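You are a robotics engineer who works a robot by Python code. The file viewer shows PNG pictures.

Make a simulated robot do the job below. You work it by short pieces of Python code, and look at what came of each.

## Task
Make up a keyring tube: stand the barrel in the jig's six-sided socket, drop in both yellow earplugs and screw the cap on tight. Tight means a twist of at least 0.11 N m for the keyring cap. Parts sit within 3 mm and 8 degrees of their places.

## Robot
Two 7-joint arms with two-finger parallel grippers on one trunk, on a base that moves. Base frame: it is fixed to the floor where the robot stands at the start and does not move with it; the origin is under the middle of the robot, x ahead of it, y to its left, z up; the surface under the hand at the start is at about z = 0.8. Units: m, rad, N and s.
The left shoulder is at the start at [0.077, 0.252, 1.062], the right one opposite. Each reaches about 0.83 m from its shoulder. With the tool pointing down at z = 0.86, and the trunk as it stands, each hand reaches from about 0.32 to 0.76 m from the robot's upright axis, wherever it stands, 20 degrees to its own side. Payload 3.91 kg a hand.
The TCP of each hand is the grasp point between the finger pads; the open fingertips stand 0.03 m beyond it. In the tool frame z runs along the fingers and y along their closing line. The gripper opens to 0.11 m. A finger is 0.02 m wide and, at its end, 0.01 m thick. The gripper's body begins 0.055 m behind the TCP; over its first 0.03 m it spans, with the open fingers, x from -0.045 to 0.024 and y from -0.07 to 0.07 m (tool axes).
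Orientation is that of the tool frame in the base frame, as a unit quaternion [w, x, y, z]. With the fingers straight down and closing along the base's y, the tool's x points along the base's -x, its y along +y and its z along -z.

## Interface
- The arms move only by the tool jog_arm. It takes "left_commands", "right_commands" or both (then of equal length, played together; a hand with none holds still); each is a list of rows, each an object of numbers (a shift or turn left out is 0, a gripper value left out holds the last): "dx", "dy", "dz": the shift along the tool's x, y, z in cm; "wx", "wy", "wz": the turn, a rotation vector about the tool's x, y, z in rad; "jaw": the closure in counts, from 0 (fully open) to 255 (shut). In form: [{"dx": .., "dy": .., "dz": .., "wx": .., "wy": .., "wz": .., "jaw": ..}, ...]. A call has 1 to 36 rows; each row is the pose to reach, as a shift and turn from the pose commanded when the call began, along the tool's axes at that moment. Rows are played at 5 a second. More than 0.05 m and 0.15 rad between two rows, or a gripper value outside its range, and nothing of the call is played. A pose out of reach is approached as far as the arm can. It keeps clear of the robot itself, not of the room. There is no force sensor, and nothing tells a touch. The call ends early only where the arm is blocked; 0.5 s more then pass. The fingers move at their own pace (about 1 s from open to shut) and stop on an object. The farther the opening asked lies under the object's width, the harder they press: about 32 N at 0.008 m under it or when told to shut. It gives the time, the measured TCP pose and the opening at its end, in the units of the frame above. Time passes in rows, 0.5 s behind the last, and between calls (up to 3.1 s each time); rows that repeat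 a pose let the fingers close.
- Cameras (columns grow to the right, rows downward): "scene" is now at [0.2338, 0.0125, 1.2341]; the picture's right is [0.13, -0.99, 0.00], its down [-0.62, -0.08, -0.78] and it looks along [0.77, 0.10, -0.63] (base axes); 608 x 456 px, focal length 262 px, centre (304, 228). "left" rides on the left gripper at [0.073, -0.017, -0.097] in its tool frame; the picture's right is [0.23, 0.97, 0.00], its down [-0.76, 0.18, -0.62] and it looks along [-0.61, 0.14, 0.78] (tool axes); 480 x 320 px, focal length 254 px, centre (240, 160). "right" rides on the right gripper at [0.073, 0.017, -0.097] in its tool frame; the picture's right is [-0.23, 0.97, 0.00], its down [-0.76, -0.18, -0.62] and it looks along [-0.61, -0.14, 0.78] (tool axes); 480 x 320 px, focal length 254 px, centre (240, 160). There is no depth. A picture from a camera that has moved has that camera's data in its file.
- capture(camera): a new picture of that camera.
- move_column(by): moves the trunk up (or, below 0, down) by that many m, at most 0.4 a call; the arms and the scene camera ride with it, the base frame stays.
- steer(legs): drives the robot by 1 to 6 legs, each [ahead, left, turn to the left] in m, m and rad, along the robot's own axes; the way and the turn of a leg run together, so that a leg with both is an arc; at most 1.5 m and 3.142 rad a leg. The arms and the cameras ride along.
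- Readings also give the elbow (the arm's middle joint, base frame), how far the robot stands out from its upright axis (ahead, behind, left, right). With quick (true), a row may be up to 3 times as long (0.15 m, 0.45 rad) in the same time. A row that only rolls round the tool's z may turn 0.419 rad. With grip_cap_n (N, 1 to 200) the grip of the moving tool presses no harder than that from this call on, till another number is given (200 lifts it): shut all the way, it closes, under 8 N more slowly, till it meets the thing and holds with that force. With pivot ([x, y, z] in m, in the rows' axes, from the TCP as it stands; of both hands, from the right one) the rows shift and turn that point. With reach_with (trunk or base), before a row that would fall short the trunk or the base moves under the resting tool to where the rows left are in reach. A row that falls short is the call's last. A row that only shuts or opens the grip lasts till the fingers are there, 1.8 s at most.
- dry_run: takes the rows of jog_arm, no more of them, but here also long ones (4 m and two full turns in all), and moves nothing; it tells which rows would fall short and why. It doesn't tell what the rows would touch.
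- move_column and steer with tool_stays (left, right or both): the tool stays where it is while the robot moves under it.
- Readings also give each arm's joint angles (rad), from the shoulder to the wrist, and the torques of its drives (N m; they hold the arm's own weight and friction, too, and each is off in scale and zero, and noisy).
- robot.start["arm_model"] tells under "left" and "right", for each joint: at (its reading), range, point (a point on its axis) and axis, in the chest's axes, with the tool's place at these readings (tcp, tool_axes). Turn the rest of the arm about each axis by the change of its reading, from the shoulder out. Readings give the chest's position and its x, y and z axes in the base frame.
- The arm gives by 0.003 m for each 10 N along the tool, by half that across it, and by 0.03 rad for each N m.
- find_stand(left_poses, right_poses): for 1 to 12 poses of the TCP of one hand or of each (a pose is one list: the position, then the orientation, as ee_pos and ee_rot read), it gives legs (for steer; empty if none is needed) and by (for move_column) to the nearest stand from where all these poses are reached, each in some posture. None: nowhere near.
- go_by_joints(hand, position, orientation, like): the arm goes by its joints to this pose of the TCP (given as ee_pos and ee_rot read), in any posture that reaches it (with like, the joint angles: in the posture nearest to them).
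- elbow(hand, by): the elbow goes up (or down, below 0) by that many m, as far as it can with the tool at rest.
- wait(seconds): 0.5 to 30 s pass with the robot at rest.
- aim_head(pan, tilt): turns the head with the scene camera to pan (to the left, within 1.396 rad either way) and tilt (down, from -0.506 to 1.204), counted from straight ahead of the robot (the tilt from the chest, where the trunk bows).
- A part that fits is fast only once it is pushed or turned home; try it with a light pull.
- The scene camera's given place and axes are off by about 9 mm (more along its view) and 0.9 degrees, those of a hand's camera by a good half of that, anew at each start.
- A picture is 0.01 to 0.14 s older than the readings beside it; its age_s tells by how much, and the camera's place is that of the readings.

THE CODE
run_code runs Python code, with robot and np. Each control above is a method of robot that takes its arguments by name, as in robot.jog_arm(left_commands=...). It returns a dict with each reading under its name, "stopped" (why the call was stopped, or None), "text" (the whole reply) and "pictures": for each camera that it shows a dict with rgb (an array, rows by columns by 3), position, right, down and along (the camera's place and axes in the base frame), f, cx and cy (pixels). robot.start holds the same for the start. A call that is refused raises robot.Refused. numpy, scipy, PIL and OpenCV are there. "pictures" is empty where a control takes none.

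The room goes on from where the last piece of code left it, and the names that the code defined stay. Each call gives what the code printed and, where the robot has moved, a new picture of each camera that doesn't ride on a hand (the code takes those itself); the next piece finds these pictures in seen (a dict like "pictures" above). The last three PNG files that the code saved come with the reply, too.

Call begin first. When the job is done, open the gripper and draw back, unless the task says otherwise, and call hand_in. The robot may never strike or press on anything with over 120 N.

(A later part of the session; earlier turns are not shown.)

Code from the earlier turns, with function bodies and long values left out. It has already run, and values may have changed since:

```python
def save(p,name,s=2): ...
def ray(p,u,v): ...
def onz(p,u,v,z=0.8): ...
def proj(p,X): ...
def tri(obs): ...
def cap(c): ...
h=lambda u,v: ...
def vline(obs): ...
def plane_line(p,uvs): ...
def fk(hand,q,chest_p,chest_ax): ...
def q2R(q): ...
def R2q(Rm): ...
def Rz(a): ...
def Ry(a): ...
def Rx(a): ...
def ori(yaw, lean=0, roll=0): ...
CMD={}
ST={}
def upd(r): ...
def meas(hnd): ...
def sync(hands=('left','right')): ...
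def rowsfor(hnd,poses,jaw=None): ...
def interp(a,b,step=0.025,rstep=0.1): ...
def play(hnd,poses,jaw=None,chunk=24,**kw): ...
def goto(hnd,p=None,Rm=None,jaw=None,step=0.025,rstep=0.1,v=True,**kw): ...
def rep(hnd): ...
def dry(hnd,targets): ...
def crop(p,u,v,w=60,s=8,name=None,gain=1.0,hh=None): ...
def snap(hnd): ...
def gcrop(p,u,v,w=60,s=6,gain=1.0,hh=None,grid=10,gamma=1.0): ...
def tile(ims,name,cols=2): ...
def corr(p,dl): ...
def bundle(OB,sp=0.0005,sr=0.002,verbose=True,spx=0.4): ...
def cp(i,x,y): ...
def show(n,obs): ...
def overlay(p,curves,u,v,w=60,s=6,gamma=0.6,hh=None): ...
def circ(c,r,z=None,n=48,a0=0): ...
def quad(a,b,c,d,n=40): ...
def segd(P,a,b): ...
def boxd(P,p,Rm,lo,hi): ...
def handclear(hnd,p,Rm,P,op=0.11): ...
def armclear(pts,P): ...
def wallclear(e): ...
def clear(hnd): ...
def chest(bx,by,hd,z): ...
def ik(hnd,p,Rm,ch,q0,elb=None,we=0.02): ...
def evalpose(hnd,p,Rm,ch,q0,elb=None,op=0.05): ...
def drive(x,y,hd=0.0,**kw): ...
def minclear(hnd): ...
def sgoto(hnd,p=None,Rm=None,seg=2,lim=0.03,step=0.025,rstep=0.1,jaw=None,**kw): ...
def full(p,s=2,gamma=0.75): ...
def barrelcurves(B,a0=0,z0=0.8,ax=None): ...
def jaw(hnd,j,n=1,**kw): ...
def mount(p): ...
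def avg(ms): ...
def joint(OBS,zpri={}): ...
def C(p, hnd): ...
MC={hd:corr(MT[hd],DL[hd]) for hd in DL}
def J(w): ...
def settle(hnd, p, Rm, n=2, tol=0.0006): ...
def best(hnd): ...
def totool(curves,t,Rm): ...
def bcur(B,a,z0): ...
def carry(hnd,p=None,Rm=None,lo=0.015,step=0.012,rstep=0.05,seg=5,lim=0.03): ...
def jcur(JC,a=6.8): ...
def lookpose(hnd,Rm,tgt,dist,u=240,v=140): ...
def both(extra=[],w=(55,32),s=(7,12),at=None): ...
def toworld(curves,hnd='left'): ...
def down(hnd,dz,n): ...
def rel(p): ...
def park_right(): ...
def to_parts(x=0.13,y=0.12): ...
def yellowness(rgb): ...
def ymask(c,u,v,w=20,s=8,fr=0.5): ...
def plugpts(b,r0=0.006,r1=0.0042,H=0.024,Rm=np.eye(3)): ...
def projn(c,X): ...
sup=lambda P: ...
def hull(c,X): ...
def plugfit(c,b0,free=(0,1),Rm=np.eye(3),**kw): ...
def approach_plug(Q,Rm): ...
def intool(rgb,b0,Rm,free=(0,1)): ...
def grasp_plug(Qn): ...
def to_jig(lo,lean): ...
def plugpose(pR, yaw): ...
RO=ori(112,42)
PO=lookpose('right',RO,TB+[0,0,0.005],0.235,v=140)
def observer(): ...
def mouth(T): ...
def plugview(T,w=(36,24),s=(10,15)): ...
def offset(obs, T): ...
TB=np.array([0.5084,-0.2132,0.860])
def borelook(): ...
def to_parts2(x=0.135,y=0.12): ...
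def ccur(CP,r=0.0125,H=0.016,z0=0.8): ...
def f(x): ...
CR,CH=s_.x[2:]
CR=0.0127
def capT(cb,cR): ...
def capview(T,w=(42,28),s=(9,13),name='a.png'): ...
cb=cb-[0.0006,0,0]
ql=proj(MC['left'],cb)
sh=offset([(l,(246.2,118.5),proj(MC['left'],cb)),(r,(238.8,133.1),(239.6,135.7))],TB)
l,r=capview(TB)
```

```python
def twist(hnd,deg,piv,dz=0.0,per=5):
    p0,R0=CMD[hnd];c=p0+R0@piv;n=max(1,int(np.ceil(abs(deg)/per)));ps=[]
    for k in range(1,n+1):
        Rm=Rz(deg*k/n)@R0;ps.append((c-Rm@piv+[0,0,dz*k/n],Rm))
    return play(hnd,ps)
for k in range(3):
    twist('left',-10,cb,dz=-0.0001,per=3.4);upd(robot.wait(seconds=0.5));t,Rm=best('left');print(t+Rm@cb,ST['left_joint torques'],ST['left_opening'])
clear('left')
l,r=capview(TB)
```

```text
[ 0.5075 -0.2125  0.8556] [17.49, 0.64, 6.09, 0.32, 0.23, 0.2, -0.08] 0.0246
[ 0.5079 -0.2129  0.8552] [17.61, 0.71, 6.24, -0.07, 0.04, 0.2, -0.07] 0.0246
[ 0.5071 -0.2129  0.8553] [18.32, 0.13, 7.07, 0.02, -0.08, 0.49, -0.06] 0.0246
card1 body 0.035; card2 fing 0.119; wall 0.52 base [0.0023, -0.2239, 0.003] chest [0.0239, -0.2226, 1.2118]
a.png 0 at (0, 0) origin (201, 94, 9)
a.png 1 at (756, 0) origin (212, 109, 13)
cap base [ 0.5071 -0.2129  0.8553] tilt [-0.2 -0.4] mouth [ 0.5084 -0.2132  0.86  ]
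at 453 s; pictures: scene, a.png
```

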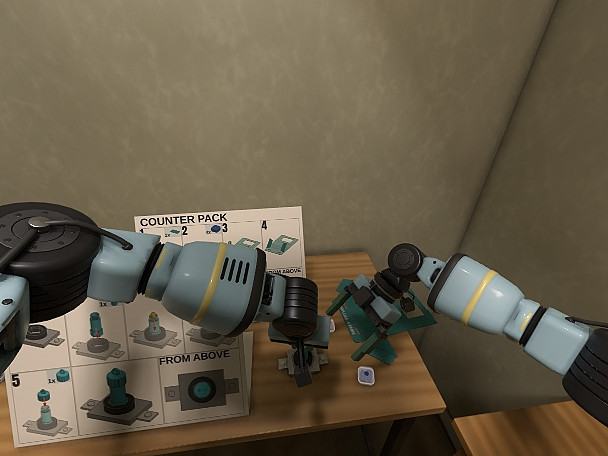

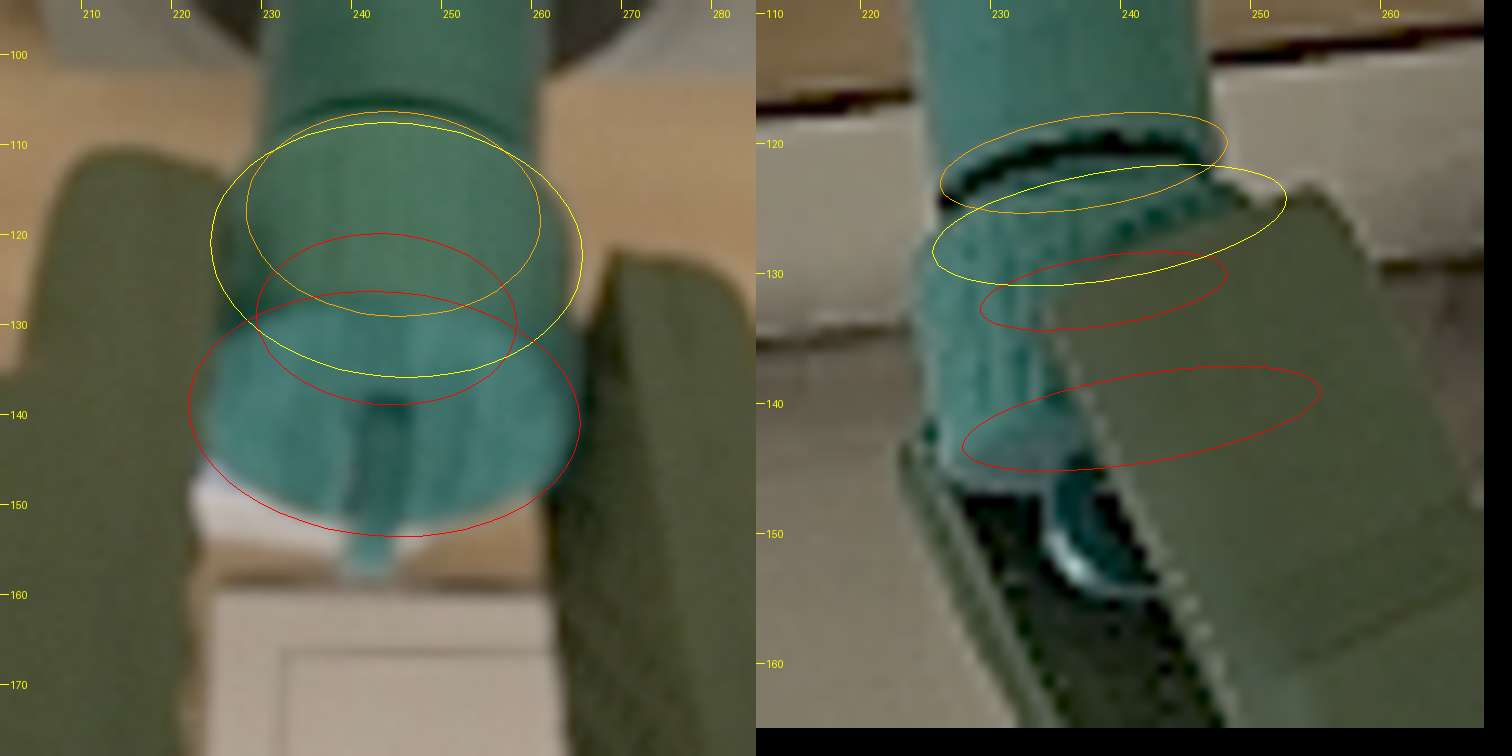

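```python
goto('left',CMD['left'][0]+[0,0,0.001],v=False)
jaw('left',J(0.05))
sgoto('left',CMD['left'][0]+[-0.012,-0.004,0.045],step=0.008,seg=6)
sgoto('left',[0.48,-0.23,1.0],ori(10,15),seg=4)
sgoto('left',[0.48,-0.23,1.18],ori(10,10),seg=4)
sgoto('left',rel([0.50,0.32,1.2]),ori(-20,10),seg=6)
SIDE0=C(snap('right'),'right')
overlay(SIDE0,[],*proj(SIDE0,TB-[0,0,0.012]),w=48,s=9).save('a.png')
ch=(np.array(ST['chest position']),ST['chest axes'])
for yaw in (170,130,90,45,0,-20):
    print(yaw,end=' ');evalpose('right',TB+[0,0,0.028],ori(yaw),ch,[1.6,0.2,-1.4,1.3,1.4,-1.5,0.85-np.radians(yaw)],op=0.045)
```

```text
left pos [ 0.4892 -0.2167  0.9354] err mm [1.  0.1 1.1] rot err [ 0.1  0.1 -0.1] open 0.0492 elbow [0.3692, 0.0642, 1.2514] q [2.07, 0.18, -2.044, 1.714, 1.344, -1.059, 1.484]
card1 body 0.05; card2 fing 0.148; wall 0.513 base [0.0023, -0.2239, 0.003] chest [0.0238, -0.2228, 1.2122]
left pos [ 0.4789 -0.2278  1.002 ] err mm [-1.1  2.2  2. ] rot err [-0.1 -0.2 -0.2] open 0.0492 elbow [0.3641, 0.0496, 1.2867] q [2.168, 0.136, -1.944, 1.681, 1.536, -1.243, 1.714]
card1 body 0.079; card2 fing 0.199; wall 0.527 base [0.0023, -0.2239, 0.003] chest [0.0236, -0.222, 1.2125]
left pos [ 0.4803 -0.2283  1.1815] err mm [0.3 1.7 1.5] rot err [ 0.  -0.1  0.1] open 0.0492 elbow [0.3366, 0.0572, 1.3565] q [2.384, 0.159, -1.705, 1.492, 1.876, -1.545, 1.473]
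card1 fing 0.148; card2 fing 0.289; wall 0.518 base [0.0023, -0.2239, 0.003] chest [0.0227, -0.2227, 1.2119]
left pos [0.5018 0.0967 1.1986] err mm [ 0.5 -0.9 -1.4] rot err [ 0.   0.1 -0. ] open 0.0492 elbow [0.2294, 0.289, 1.301] q [2.375, 0.958, -1.688, 1.677, 1.812, -1.655, 0.375]
card1 fing 0.112; card2 fing 0.233; wall 0.274 base [0.0023, -0.2239, 0.001] chest [0.0234, -0.2221, 1.2129]
170 err 0.0000 [('body', np.float64(0.035)), ('cam', np.float64(0.107))] wall 1.059 elbow [ 0.36 -0.48  1.1 ] q [ 1.57  0.12 -1.49  1.29  1.25 -1.52 -1.8 ]
130 err 0.0000 [('body', np.float64(0.041)), ('fing', np.float64(0.097))] wall 1.059 elbow [ 0.36 -0.48  1.1 ] q [ 1.57  0.12 -1.49  1.29  1.25 -1.52 -1.1 ]
90 err 0.0000 [('wrist', np.float64(0.068)), ('fing', np.float64(0.096))] wall 1.059 elbow [ 0.36 -0.48  1.1 ] q [ 1.57  0.12 -1.49  1.29  1.25 -1.52 -0.41]
45 err 0.0000 [('body', np.float64(0.032)), ('fing', np.float64(0.102))] wall 1.059 elbow [ 0.36 -0.48  1.1 ] q [ 1.57  0.12 -1.49  1.29  1.25 -1.52  0.38]
0 err 0.0000 [('body', np.float64(0.042)), ('fing', np.float64(0.116))] wall 1.059 elbow [ 0.36 -0.48  1.1 ] q [ 1.57  0.12 -1.49  1.29  1.25 -1.52  1.16]
-20 err 0.0000 [('body', np.float64(0.039)), ('fing', np.float64(0.106))] wall 1.059 elbow [ 0.36 -0.48  1.1 ] q [ 1.57  0.12 -1.49  1.29  1.25 -1.52  1.51]
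at 465 s; pictures: scene, a.png
```

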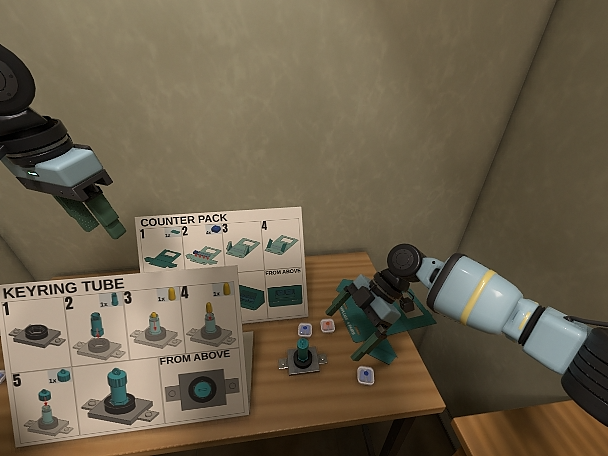

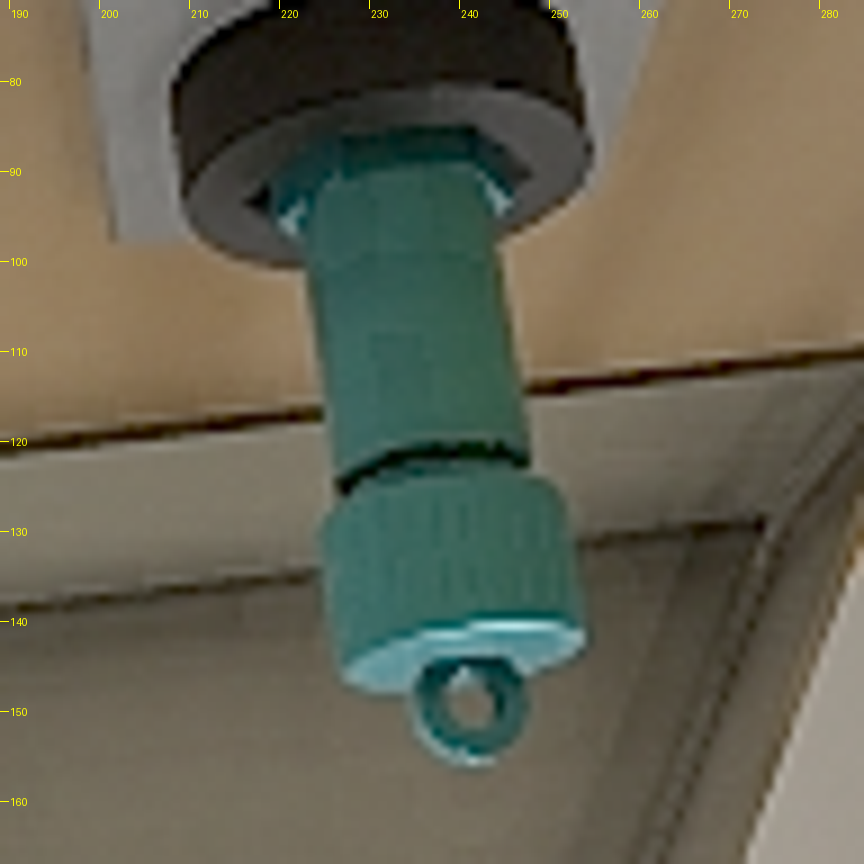

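```python
goto('right',CMD['right'][0]+[-0.005,-0.02,0.07],ori(105,25),v=False)
CC=np.array([0.5080,-0.2130,0.8553])
sgoto('right',CC+[0,0,0.09],ori(90),seg=4)
jaw('right',J(0.045))
off=CMD['right'][0]-best('right')[0]
sgoto('right',CC+[0,0,0.0305]+off,ori(90),step=0.01,seg=6)
def rview(name=None):
    c=C(snap('right'),'right');t,Rm=best('right');print('tcp',t,'cap in tool',Rm.T@(CC-t))
    im=overlay(c,[(circ(CC,CR,CC[2]),'yellow'),(circ(CC,CR,CC[2]+CH),'red')],*proj(c,CC+[0,0,0.004]),w=45,s=8)
    if name: im.save(name)
    return c,im
c1,a=rview()
twist('right',80,np.zeros(3),per=10);clear('right')
c2,b=rview();tile([a,b],'a.png')
```

```text
right pos [ 0.5095 -0.213   0.9446] err mm [ 1.5  0.  -0.7] rot err [-0.2 -0.2  0.2] open 0.11 elbow [0.3732, -0.4865, 1.1548] q [1.74, 0.14, -1.566, 1.34, 1.421, -1.52, -0.365]
card1 body 0.073; card2 fing 0.096; wall 1.066 base [0.0023, -0.2239, 0.001] chest [0.0235, -0.2222, 1.2125]
right pos [ 0.5078 -0.2126  0.8859] err mm [0.2 0.9 0.7] rot err [-0.2 -0.2  0.3] open 0.0447 elbow [0.3699, -0.483, 1.1259] q [1.658, 0.12, -1.625, 1.286, 1.361, -1.426, -0.384]
card1 wrist 0.067; card2 fing 0.096; wall 1.059 base [0.0023, -0.2239, 0.003] chest [0.0222, -0.2226, 1.212]
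tcp [ 0.5073 -0.2131  0.886 ] cap in tool [-0.0002 -0.0006  0.0307]
card1 body 0.036; card2 cam 0.107; wall 1.06 base [0.0023, -0.2239, 0.003] chest [0.0226, -0.2228, 1.2123]
tcp [ 0.5068 -0.2128  0.8868] cap in tool [0.0012 0.0001 0.0315]
a.png 0 at (0, 0) origin (196, 77, 8)
a.png 1 at (720, 0) origin (197, 74, 8)
at 475 s; pictures: scene, a.png
```

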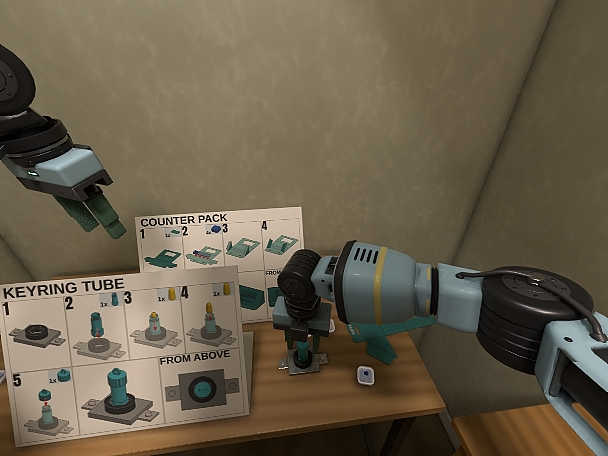

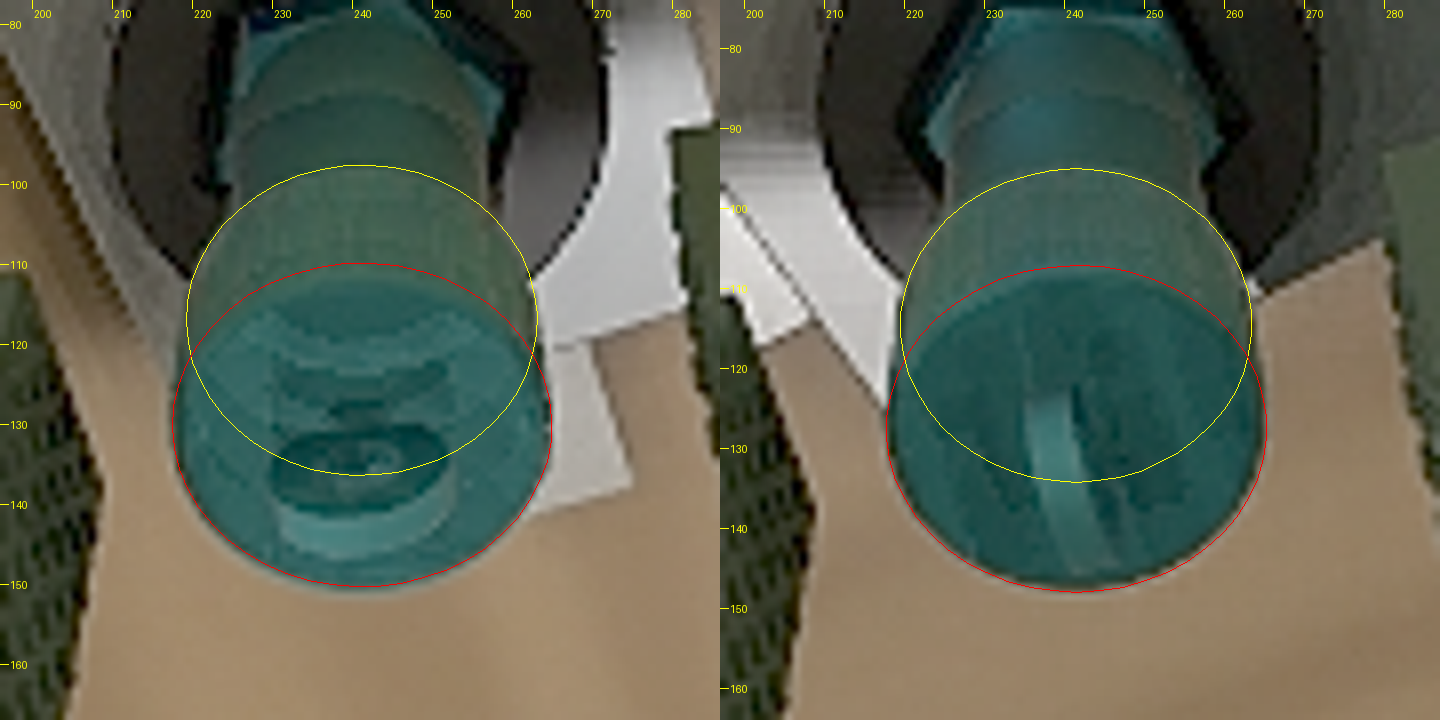

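```python
goto('right',CMD['right'][0]+[0.0007,0,-0.001],v=False)
Z=np.zeros(3)
def yawof(hnd):
    f=-meas(hnd)[1][:,0];return np.degrees(np.arctan2(f[1],f[0]))
def tq(n=2):
    v=[ST['right_joint torques']]
    for k in range(n-1): upd(robot.wait(seconds=0.5));v.append(ST['right_joint torques'])
    return np.mean(v,0)
for k in range(4):
    twist('right',-10,Z,per=5);print('free %.1f'%yawof('right'),ST['right_joint torques'],tq(3))
twist('right',40,Z,per=8);print('back',yawof('right'),tq(3))
print(jaw('right',J(0.031)),jaw('right',J(0.0212),n=3),tq(3))
goto('right',CMD['right'][0]+[0,0,-0.0008],v=False);print(tq(3))
TOT=30
def stroke(n,deg=15,base=None,lim=0.15,pitch=0.0025):
    global TOT
    for k in range(n):
        r=twist('right',-deg,Z,dz=-pitch*deg/360,per=5);TOT+=deg;T=tq(2);t,Rm=best('right')
        print('tot',TOT,'yaw %.1f'%yawof('right'),'tcp',t,'lag z %.1f'%((t-CMD['right'][0])[2]*1e3),'tq',T,ST['right_opening'])
        if r['stopped'] or (base is not None and abs(T[6]-base)>lim): return True
    return False
stroke(2)
c,im=rview('a.png')
```

```text
free 160.3 [20.7, 0.52, 7.89, 1.85, 0.14, -0.45, 0.04] [21.0633  0.2467  7.65    1.8567  0.1733 -0.4     0.0167]
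free 150.1 [20.46, 0.29, 8.01, 2.12, 0.07, -0.45, 0.04] [20.8433  0.1467  7.69    1.98    0.1367 -0.3767  0.02  ]
free 140.0 [20.54, -0.23, 7.75, 1.55, 0.23, -0.46, 0.02] [20.7467 -0.18    7.64    1.77    0.1967 -0.3967  0.0167]
free 129.9 [20.25, 0.43, 7.86, 2.11, 0.15, -0.45, 0.06] [20.62    0.1767  7.7     1.9633  0.1933 -0.3967  0.02  ]
back 170.1297727409551 [20.7     0.3167  7.7067  1.6333  0.1567 -0.3433  0.0267]
0.0306 0.0247 [20.93    0.1     7.6567  1.6433  0.18   -0.3633  0.0067]
[20.8067  0.1267  7.67    1.85    0.18   -0.3467  0.02  ]
tot 45 yaw 154.9 tcp [ 0.508  -0.2127  0.8846] lag z 1.2 tq [20.73  -0.15   7.74   2.045  0.215 -0.38   0.02 ] 0.0246
tot 60 yaw 140.1 tcp [ 0.5078 -0.2132  0.8846] lag z 1.4 tq [20.745 -0.285  7.755  1.89   0.155 -0.42   0.025] 0.0246
tcp [ 0.5078 -0.2131  0.8846] cap in tool [ 0.0001 -0.0002  0.0293]
at 492 s; pictures: scene, a.png
```

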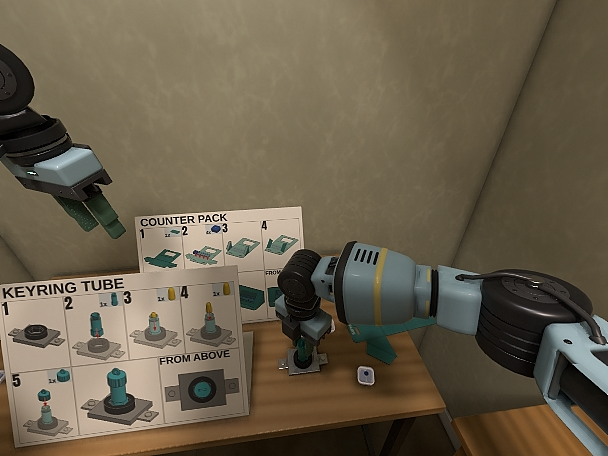

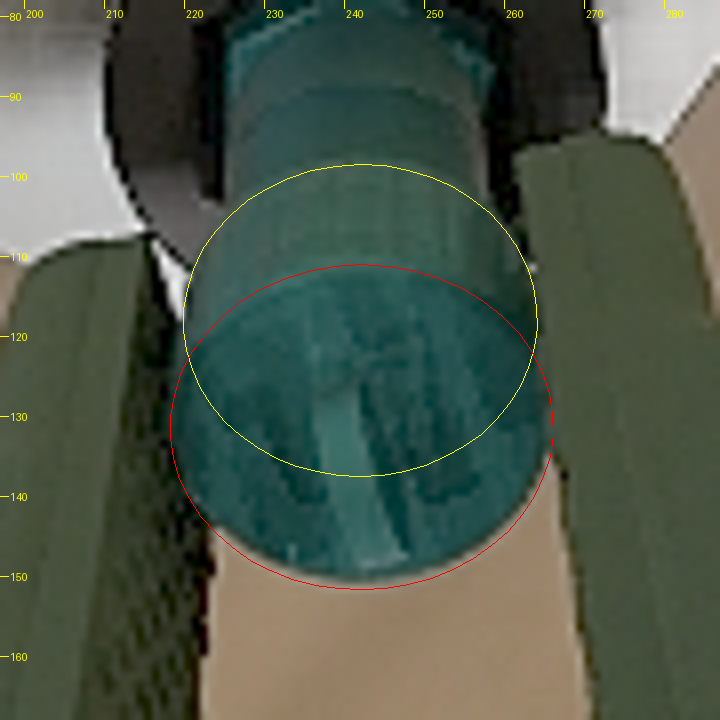

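```python
goto('right',CMD['right'][0]+[0,0,-0.0007],v=False);print(tq(3))
print(stroke(10,base=0.02,lim=0.08));clear('right')
c,im=rview('a.png')
```

```text
[19.7233 -0.0733  6.9633  1.75    0.21   -0.3233  0.0367]
tot 75 yaw 125.1 tcp [ 0.5075 -0.2126  0.8851] lag z 2.6 tq [19.645 -0.1    7.135  1.625  0.14  -0.365  0.085] 0.0247
tot 90 yaw 110.0 tcp [ 0.5079 -0.2126  0.8845] lag z 2.1 tq [19.745 -0.225  6.695  2.135  0.2   -0.415  0.065] 0.0247
tot 105 yaw 94.9 tcp [ 0.5078 -0.2121  0.8836] lag z 1.3 tq [18.915  0.075  6.7    2.13   0.375 -0.435  0.07 ] 0.0247
tot 120 yaw 80.0 tcp [ 0.5082 -0.2123  0.884 ] lag z 1.9 tq [19.41   0.05   6.965  2.085  0.23  -0.36   0.05 ] 0.0247
tot 135 yaw 65.1 tcp [ 0.5078 -0.2127  0.8836] lag z 1.6 tq [19.37   0.26   6.805  2.03   0.205 -0.44   0.07 ] 0.0247
tot 150 yaw 49.9 tcp [ 0.5076 -0.2126  0.8838] lag z 1.9 tq [18.185 -0.07   6.26   2.195  0.205 -0.385  0.055] 0.0247
tot 165 yaw 35.1 tcp [ 0.5082 -0.2131  0.8841] lag z 2.3 tq [18.19  -0.035  6.175  2.22   0.225 -0.395  0.055] 0.0247
tot 180 yaw 20.0 tcp [ 0.509  -0.2129  0.8838] lag z 2.1 tq [19.26  -0.08   6.8    2.525  0.235 -0.405  0.06 ] 0.0247
tot 195 yaw 5.2 tcp [ 0.5092 -0.2129  0.8836] lag z 2.0 tq [18.025 -0.32   6.145  2.585  0.265 -0.29   0.05 ] 0.0247
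tot 210 yaw -9.9 tcp [ 0.5086 -0.2126  0.8837] lag z 2.2 tq [18.275 -0.215  6.22   2.59   0.2   -0.275  0.06 ] 0.0247
False
card1 body 0.039; card2 fing 0.111; wall 1.059 base [0.0023, -0.2239, 0.003] chest [0.0246, -0.2228, 1.2125]
tcp [ 0.5086 -0.2126  0.8838] cap in tool [ 0.0007 -0.0006  0.0285]
at 508 s; pictures: scene, a.png
```

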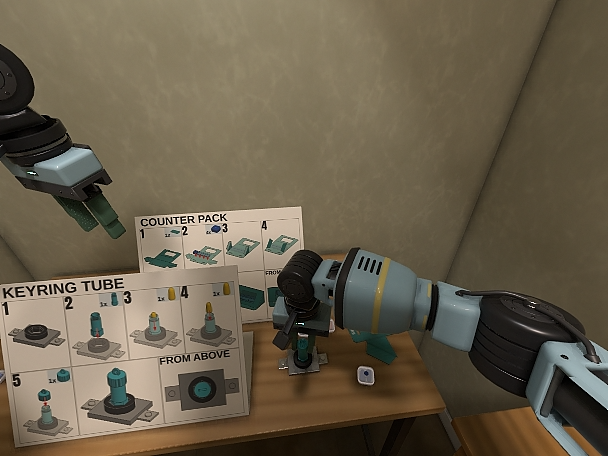

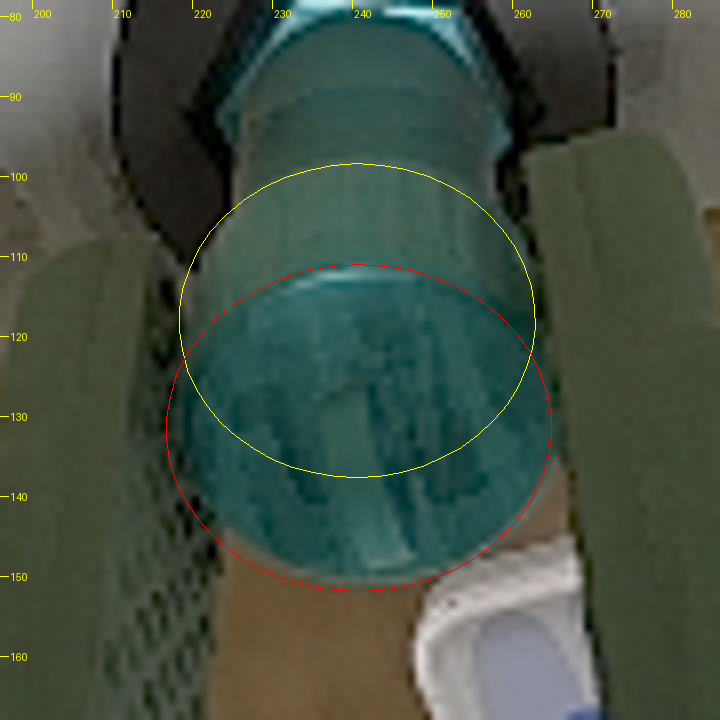

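```python
def regrip(back=180):
    goto('right',CMD['right'][0]+[0,0,0.001],v=False)
    jaw('right',J(0.042))
    twist('right',back,Z,per=8);upd(robot.wait(seconds=0.5));t,Rm=best('right');print('yaw',yawof('right'),t,tq(2))
    print(jaw('right',J(0.031)),jaw('right',J(0.0212),n=3),tq(2))
    goto('right',CMD['right'][0]+[0,0,-0.001],v=False)
regrip()
c0,a=rview()
print(stroke(18,deg=10,base=0.02,lim=0.09,pitch=0.002));clear('right')
c,b=rview();tile([a,b],'a.png')
```

```text
yaw 170.1300183194311 [ 0.5078 -0.2138  0.8843] [20.92   0.145  7.45   1.94   0.195 -0.375  0.04 ]
0.031 0.0248 [20.795 -0.09   7.56   1.71   0.185 -0.39   0.01 ]
tcp [ 0.5079 -0.2136  0.8841] cap in tool [ 0.     -0.0006  0.0288]
tot 220 yaw 160.1 tcp [ 0.5069 -0.2135  0.8838] lag z 2.4 tq [18.9    0.4    6.645  1.88   0.155 -0.185  0.06 ] 0.0248
tot 230 yaw 150.1 tcp [ 0.5074 -0.2137  0.8842] lag z 2.8 tq [18.81   0.11   6.6    1.96   0.215 -0.115  0.06 ] 0.0248
tot 240 yaw 140.0 tcp [ 0.507  -0.2135  0.8839] lag z 2.5 tq [18.865 -0.345  6.6    1.715  0.175 -0.25   0.04 ] 0.0248
tot 250 yaw 130.1 tcp [ 0.5071 -0.2134  0.8839] lag z 2.6 tq [19.04  -0.19   6.63   1.64   0.06  -0.19   0.045] 0.0248
tot 260 yaw 120.0 tcp [ 0.5073 -0.2131  0.8842] lag z 3.0 tq [18.72  -0.07   6.555  2.03   0.235 -0.185  0.05 ] 0.0248
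tot 270 yaw 110.1 tcp [ 0.5081 -0.213   0.8847] lag z 3.5 tq [19.01  -0.12   6.605  1.52   0.1   -0.25   0.05 ] 0.0248
tot 280 yaw 100.1 tcp [ 0.5072 -0.213   0.884 ] lag z 2.9 tq [18.805  0.1    6.56   1.81   0.225 -0.255  0.065] 0.0248
tot 290 yaw 90.2 tcp [ 0.5071 -0.2127  0.8842] lag z 3.2 tq [18.635 -0.05   6.635  1.995  0.175 -0.19   0.065] 0.0248
tot 300 yaw 80.0 tcp [ 0.5074 -0.2128  0.8844] lag z 3.4 tq [18.5    0.05   6.48   2.12   0.2   -0.255  0.045] 0.0248
tot 310 yaw 70.2 tcp [ 0.5076 -0.2124  0.8839] lag z 2.9 tq [19.005  0.11   6.73   1.955  0.13  -0.17   0.095] 0.0248
tot 320 yaw 60.0 tcp [ 0.5077 -0.2131  0.8838] lag z 2.9 tq [18.6    0.265  6.52   2.29   0.195 -0.265  0.055] 0.0248
tot 330 yaw 50.1 tcp [ 0.5081 -0.2118  0.8834] lag z 2.5 tq [19.14   0.035  6.615  1.62  -0.155 -0.105  0.055] 0.0248
tot 340 yaw 40.2 tcp [ 0.5086 -0.2126  0.8839] lag z 3.2 tq [19.195 -0.035  6.575  1.815 -0.135 -0.08   0.065] 0.0248
tot 350 yaw 30.1 tcp [ 0.5085 -0.2122  0.884 ] lag z 3.3 tq [18.115 -0.34   6.06   2.08   0.15  -0.115  0.055] 0.0248
tot 360 yaw 20.1 tcp [ 0.5085 -0.2121  0.8843] lag z 3.7 tq [18.27   0.025  5.88   2.285  0.205 -0.075  0.08 ] 0.0248
tot 370 yaw 10.1 tcp [ 0.5087 -0.2124  0.8837] lag z 3.1 tq [17.87  -0.15   6.225  2.3    0.44  -0.325  0.05 ] 0.0248
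tot 380 yaw -0.0 tcp [ 0.5087 -0.2129  0.8838] lag z 3.2 tq [17.595 -0.315  5.91   2.79   0.315 -0.17   0.055] 0.0248
tot 390 yaw -9.9 tcp [ 0.5083 -0.2124  0.8838] lag z 3.3 tq [17.945 -0.71   5.88   2.41   0.13  -0.115  0.075] 0.0248
False
card1 body 0.039; card2 fing 0.112; wall 1.057 base [0.0023, -0.2239, 0.003] chest [0.0211, -0.2223, 1.2131]
tcp [ 0.5083 -0.2124  0.8838] cap in tool [ 0.0004 -0.0007  0.0285]
a.png 0 at (0, 0) origin (196, 78, 8)
a.png 1 at (720, 0) origin (196, 78, 8)
at 540 s; pictures: scene, a.png
```

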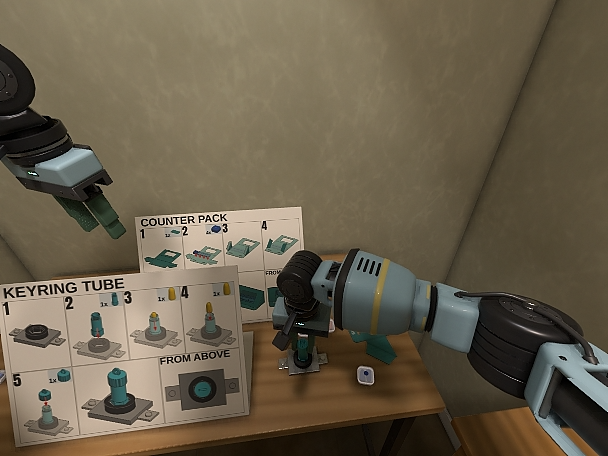

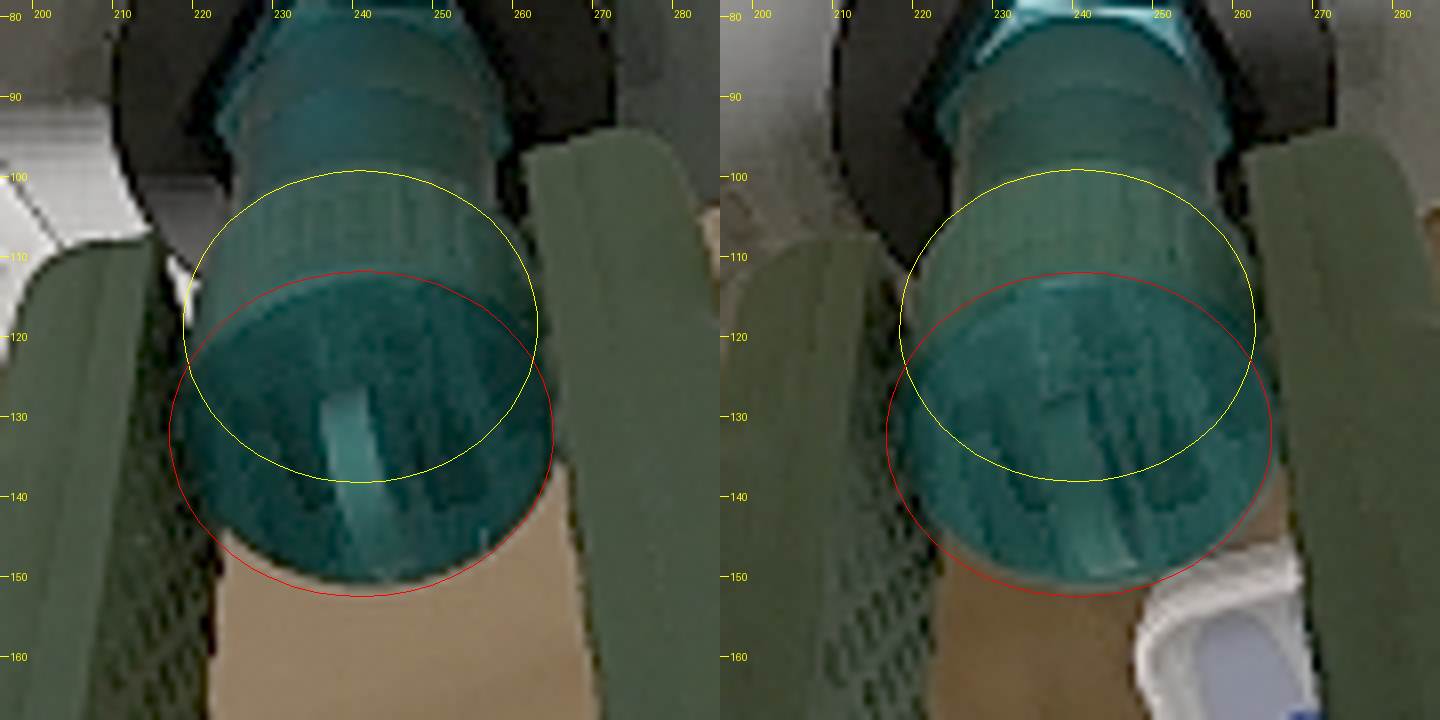

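```python
p0=cap('right')
goto('right',CMD['right'][0]+[0,0,0.002],v=False);print(tq(2),best('right')[0]);p1=cap('right')
goto('right',CMD['right'][0]+[0,0,0.003],v=False);print(tq(2),best('right')[0]);p2=cap('right')
goto('right',CMD['right'][0]+[0,0,-0.0035],v=False);print(tq(2),best('right')[0])
tile([gcrop(p,241,105,w=36,hh=52,s=8,gamma=0.6) for p in (p0,p1,p2)],'a.png',3)
```

```text
[19.59  -0.185  7.085  2.93   0.255 -0.31   0.075] [ 0.5082 -0.2124  0.8839]
[21.31  -0.8    7.625  2.885  0.18  -0.39   0.035] [ 0.5089 -0.2126  0.8859]
[19.675  0.795  6.73   2.565  0.065 -0.69   0.005] [ 0.5083 -0.213   0.8838]
a.png 0 at (0, 0) origin (205, 53, 8)
a.png 1 at (576, 0) origin (205, 53, 8)
a.png 2 at (1152, 0) origin (205, 53, 8)
at 543 s; pictures: scene, a.png
```

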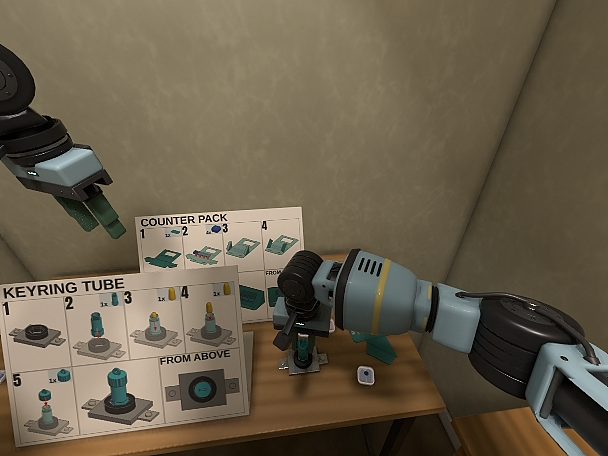

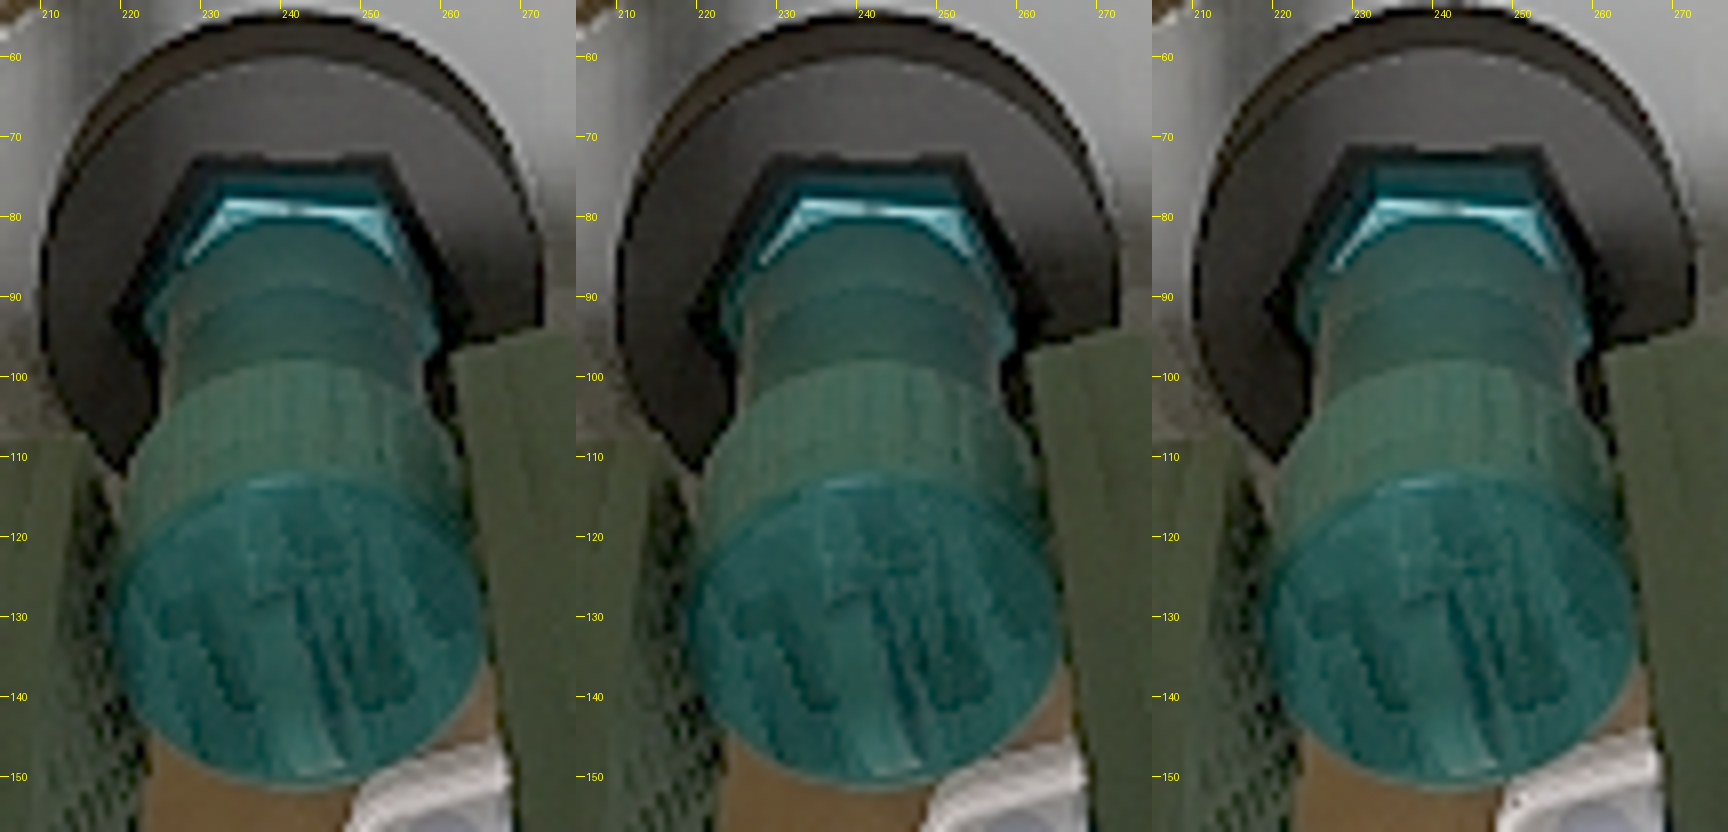

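```python
regrip()
c0,a=rview()
print(stroke(18,deg=10,base=0.02,lim=0.10,pitch=0.001));clear('right')
c,b=rview();tile([a,b],'a.png')
```

```text
yaw 170.1300674543245 [ 0.5085 -0.2139  0.8833] [20.91   0.36   7.6    1.68   0.18  -0.39   0.025]
0.0307 0.0246 [20.93   0.105  7.395  1.695  0.175 -0.38   0.025]
tcp [ 0.5083 -0.2137  0.883 ] cap in tool [-0.0004 -0.0006  0.0277]
tot 400 yaw 160.2 tcp [ 0.5076 -0.2124  0.883 ] lag z 1.0 tq [19.24   0.265  6.995  2.145  0.335 -0.3    0.045] 0.0246
tot 410 yaw 150.2 tcp [ 0.5079 -0.2129  0.8831] lag z 1.1 tq [19.365  0.25   6.935  2.055  0.285 -0.285  0.045] 0.0246
tot 420 yaw 139.9 tcp [ 0.5075 -0.2131  0.8831] lag z 1.2 tq [19.08   0.3    6.935  1.935  0.28  -0.33   0.07 ] 0.0246
tot 430 yaw 130.2 tcp [ 0.5081 -0.2131  0.8834] lag z 1.5 tq [19.33  -0.225  6.895  1.885  0.255 -0.38   0.06 ] 0.0246
tot 440 yaw 120.3 tcp [ 0.5076 -0.2123  0.8833] lag z 1.4 tq [19.46  -0.05   6.96   1.98   0.205 -0.39   0.08 ] 0.0246
tot 450 yaw 110.2 tcp [ 0.5082 -0.2126  0.8834] lag z 1.6 tq [19.695  0.27   6.81   1.83   0.24  -0.355  0.045] 0.0246
tot 460 yaw 100.1 tcp [ 0.5074 -0.2123  0.8827] lag z 0.9 tq [19.465  0.18   6.97   1.69  -0.03  -0.205  0.03 ] 0.0245
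tot 470 yaw 89.9 tcp [ 0.5079 -0.2127  0.8835] lag z 1.8 tq [19.01   0.085  6.625  2.02   0.305 -0.465  0.08 ] 0.0245
tot 480 yaw 79.9 tcp [ 0.5075 -0.2122  0.8827] lag z 1.0 tq [19.42  -0.435  6.905  2.16   0.125 -0.33   0.07 ] 0.0245
tot 490 yaw 69.9 tcp [ 0.5085 -0.2125  0.8834] lag z 1.6 tq [19.13  -0.18   6.795  2.125  0.185 -0.365  0.055] 0.0245
tot 500 yaw 60.3 tcp [ 0.5081 -0.2122  0.8829] lag z 1.2 tq [18.845  0.265  6.82   2.325  0.285 -0.36   0.08 ] 0.0245
tot 510 yaw 50.1 tcp [ 0.5084 -0.2123  0.8832] lag z 1.5 tq [19.475  0.     6.925  1.845  0.    -0.28   0.075] 0.0245
tot 520 yaw 40.0 tcp [ 0.5084 -0.2125  0.8831] lag z 1.5 tq [18.97  -0.04   6.605  2.415  0.255 -0.435  0.06 ] 0.0245
tot 530 yaw 30.1 tcp [ 0.5091 -0.2121  0.8822] lag z 0.6 tq [19.515 -0.175  6.725  1.905 -0.095 -0.235  0.055] 0.0245
tot 540 yaw 19.9 tcp [ 0.5086 -0.2122  0.8831] lag z 1.6 tq [19.33   0.145  6.86   2.7    0.21  -0.335  0.05 ] 0.0245
tot 550 yaw 10.2 tcp [ 0.5088 -0.2118  0.8825] lag z 0.9 tq [20.315 -0.12   7.47   2.87   0.25  -0.515  0.025] 0.0245
tot 560 yaw 0.2 tcp [ 0.5088 -0.2125  0.8832] lag z 1.6 tq [19.305  0.065  6.855  2.82   0.195 -0.31   0.05 ] 0.0245
tot 570 yaw -9.9 tcp [ 0.5088 -0.2123  0.8833] lag z 1.8 tq [19.585 -0.545  6.965  2.675  0.16  -0.35   0.04 ] 0.0245
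False
card1 body 0.038; card2 fing 0.111; wall 1.058 base [0.0023, -0.2239, 0.003] chest [0.0235, -0.2219, 1.2128]
tcp [ 0.5088 -0.2123  0.8833] cap in tool [ 0.0008 -0.001   0.028 ]
a.png 0 at (0, 0) origin (196, 80, 8)
a.png 1 at (720, 0) origin (195, 79, 8)
at 576 s; pictures: scene, a.png
```

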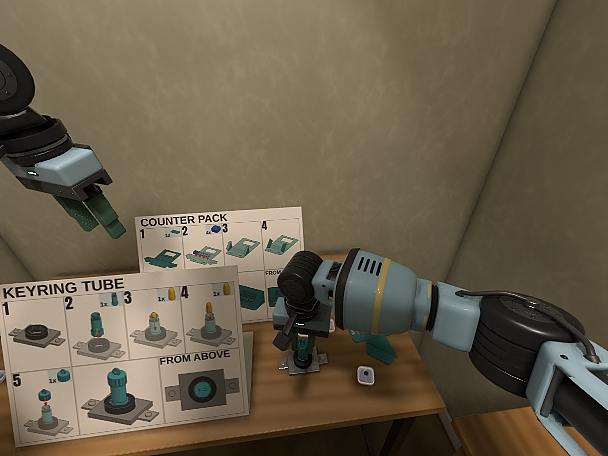

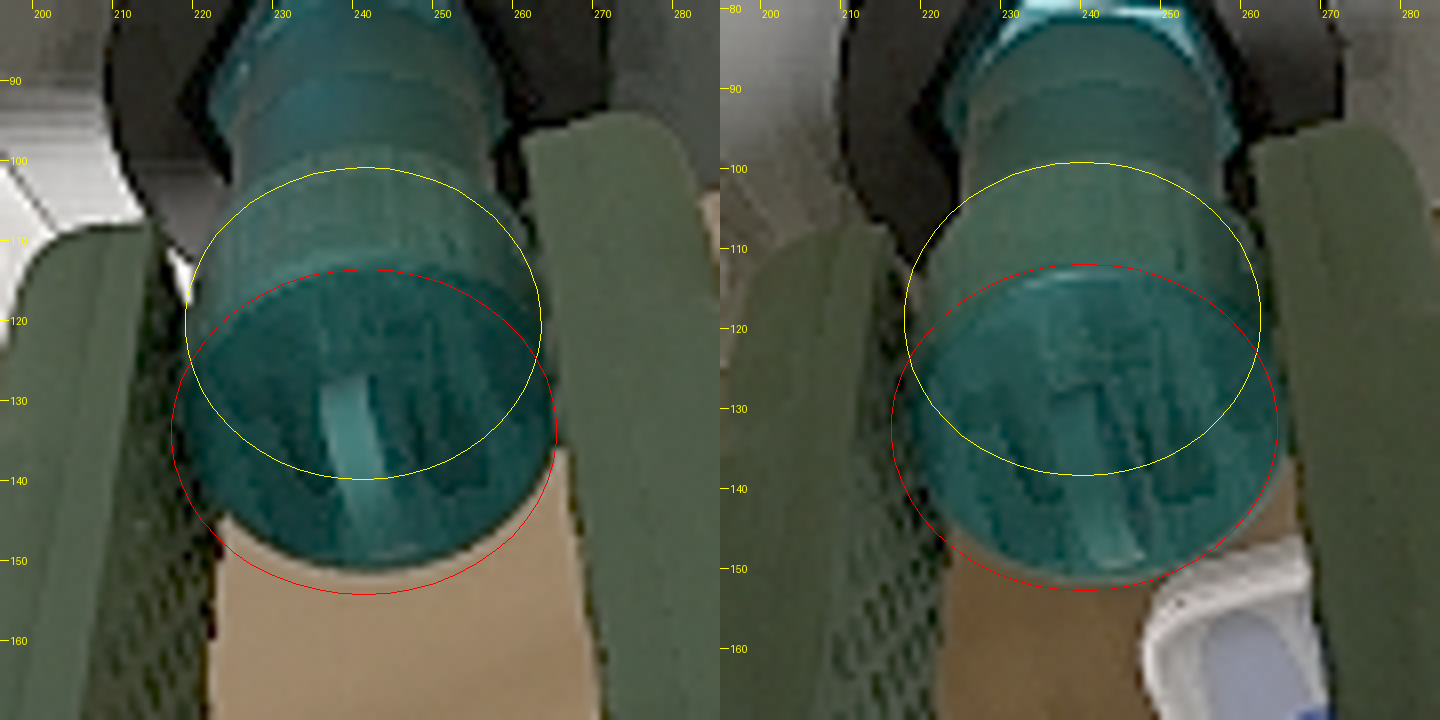

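```python
def sideview(name='a.png'):
    global BACK
    goto('right',CMD['right'][0]+[0,0,0.001],v=False)
    jaw('right',J(0.05));BACK=CMD['right']
    goto('right',CMD['right'][0]+[0,0,0.065],v=False,step=0.015)
    goto('right',PO+[-0.005,-0.02,0.07],ori(105,25),v=False);jaw('right',0)
    goto('right',PO,RO)
    c=C(snap('right'),'right')
    tile([overlay(k,[],*proj(k,TB-[0,0,0.012]),w=42,s=10) for k in (SIDE0,c)],name);return c
SIDE1=sideview()
```

```text
right pos [ 0.5339 -0.3153  0.8967] err mm [-0.3  1.1 -0.1] rot err [-0.  -0.1 -0.1] open 0.1096 elbow [0.3211, -0.5948, 1.0717] q [1.408, 0.469, -1.225, 1.182, 1.854, -1.339, -1.407]
a.png 0 at (0, 0) origin (195, 77, 10)
a.png 1 at (840, 0) origin (194, 79, 10)
at 586 s; pictures: scene, a.png
```

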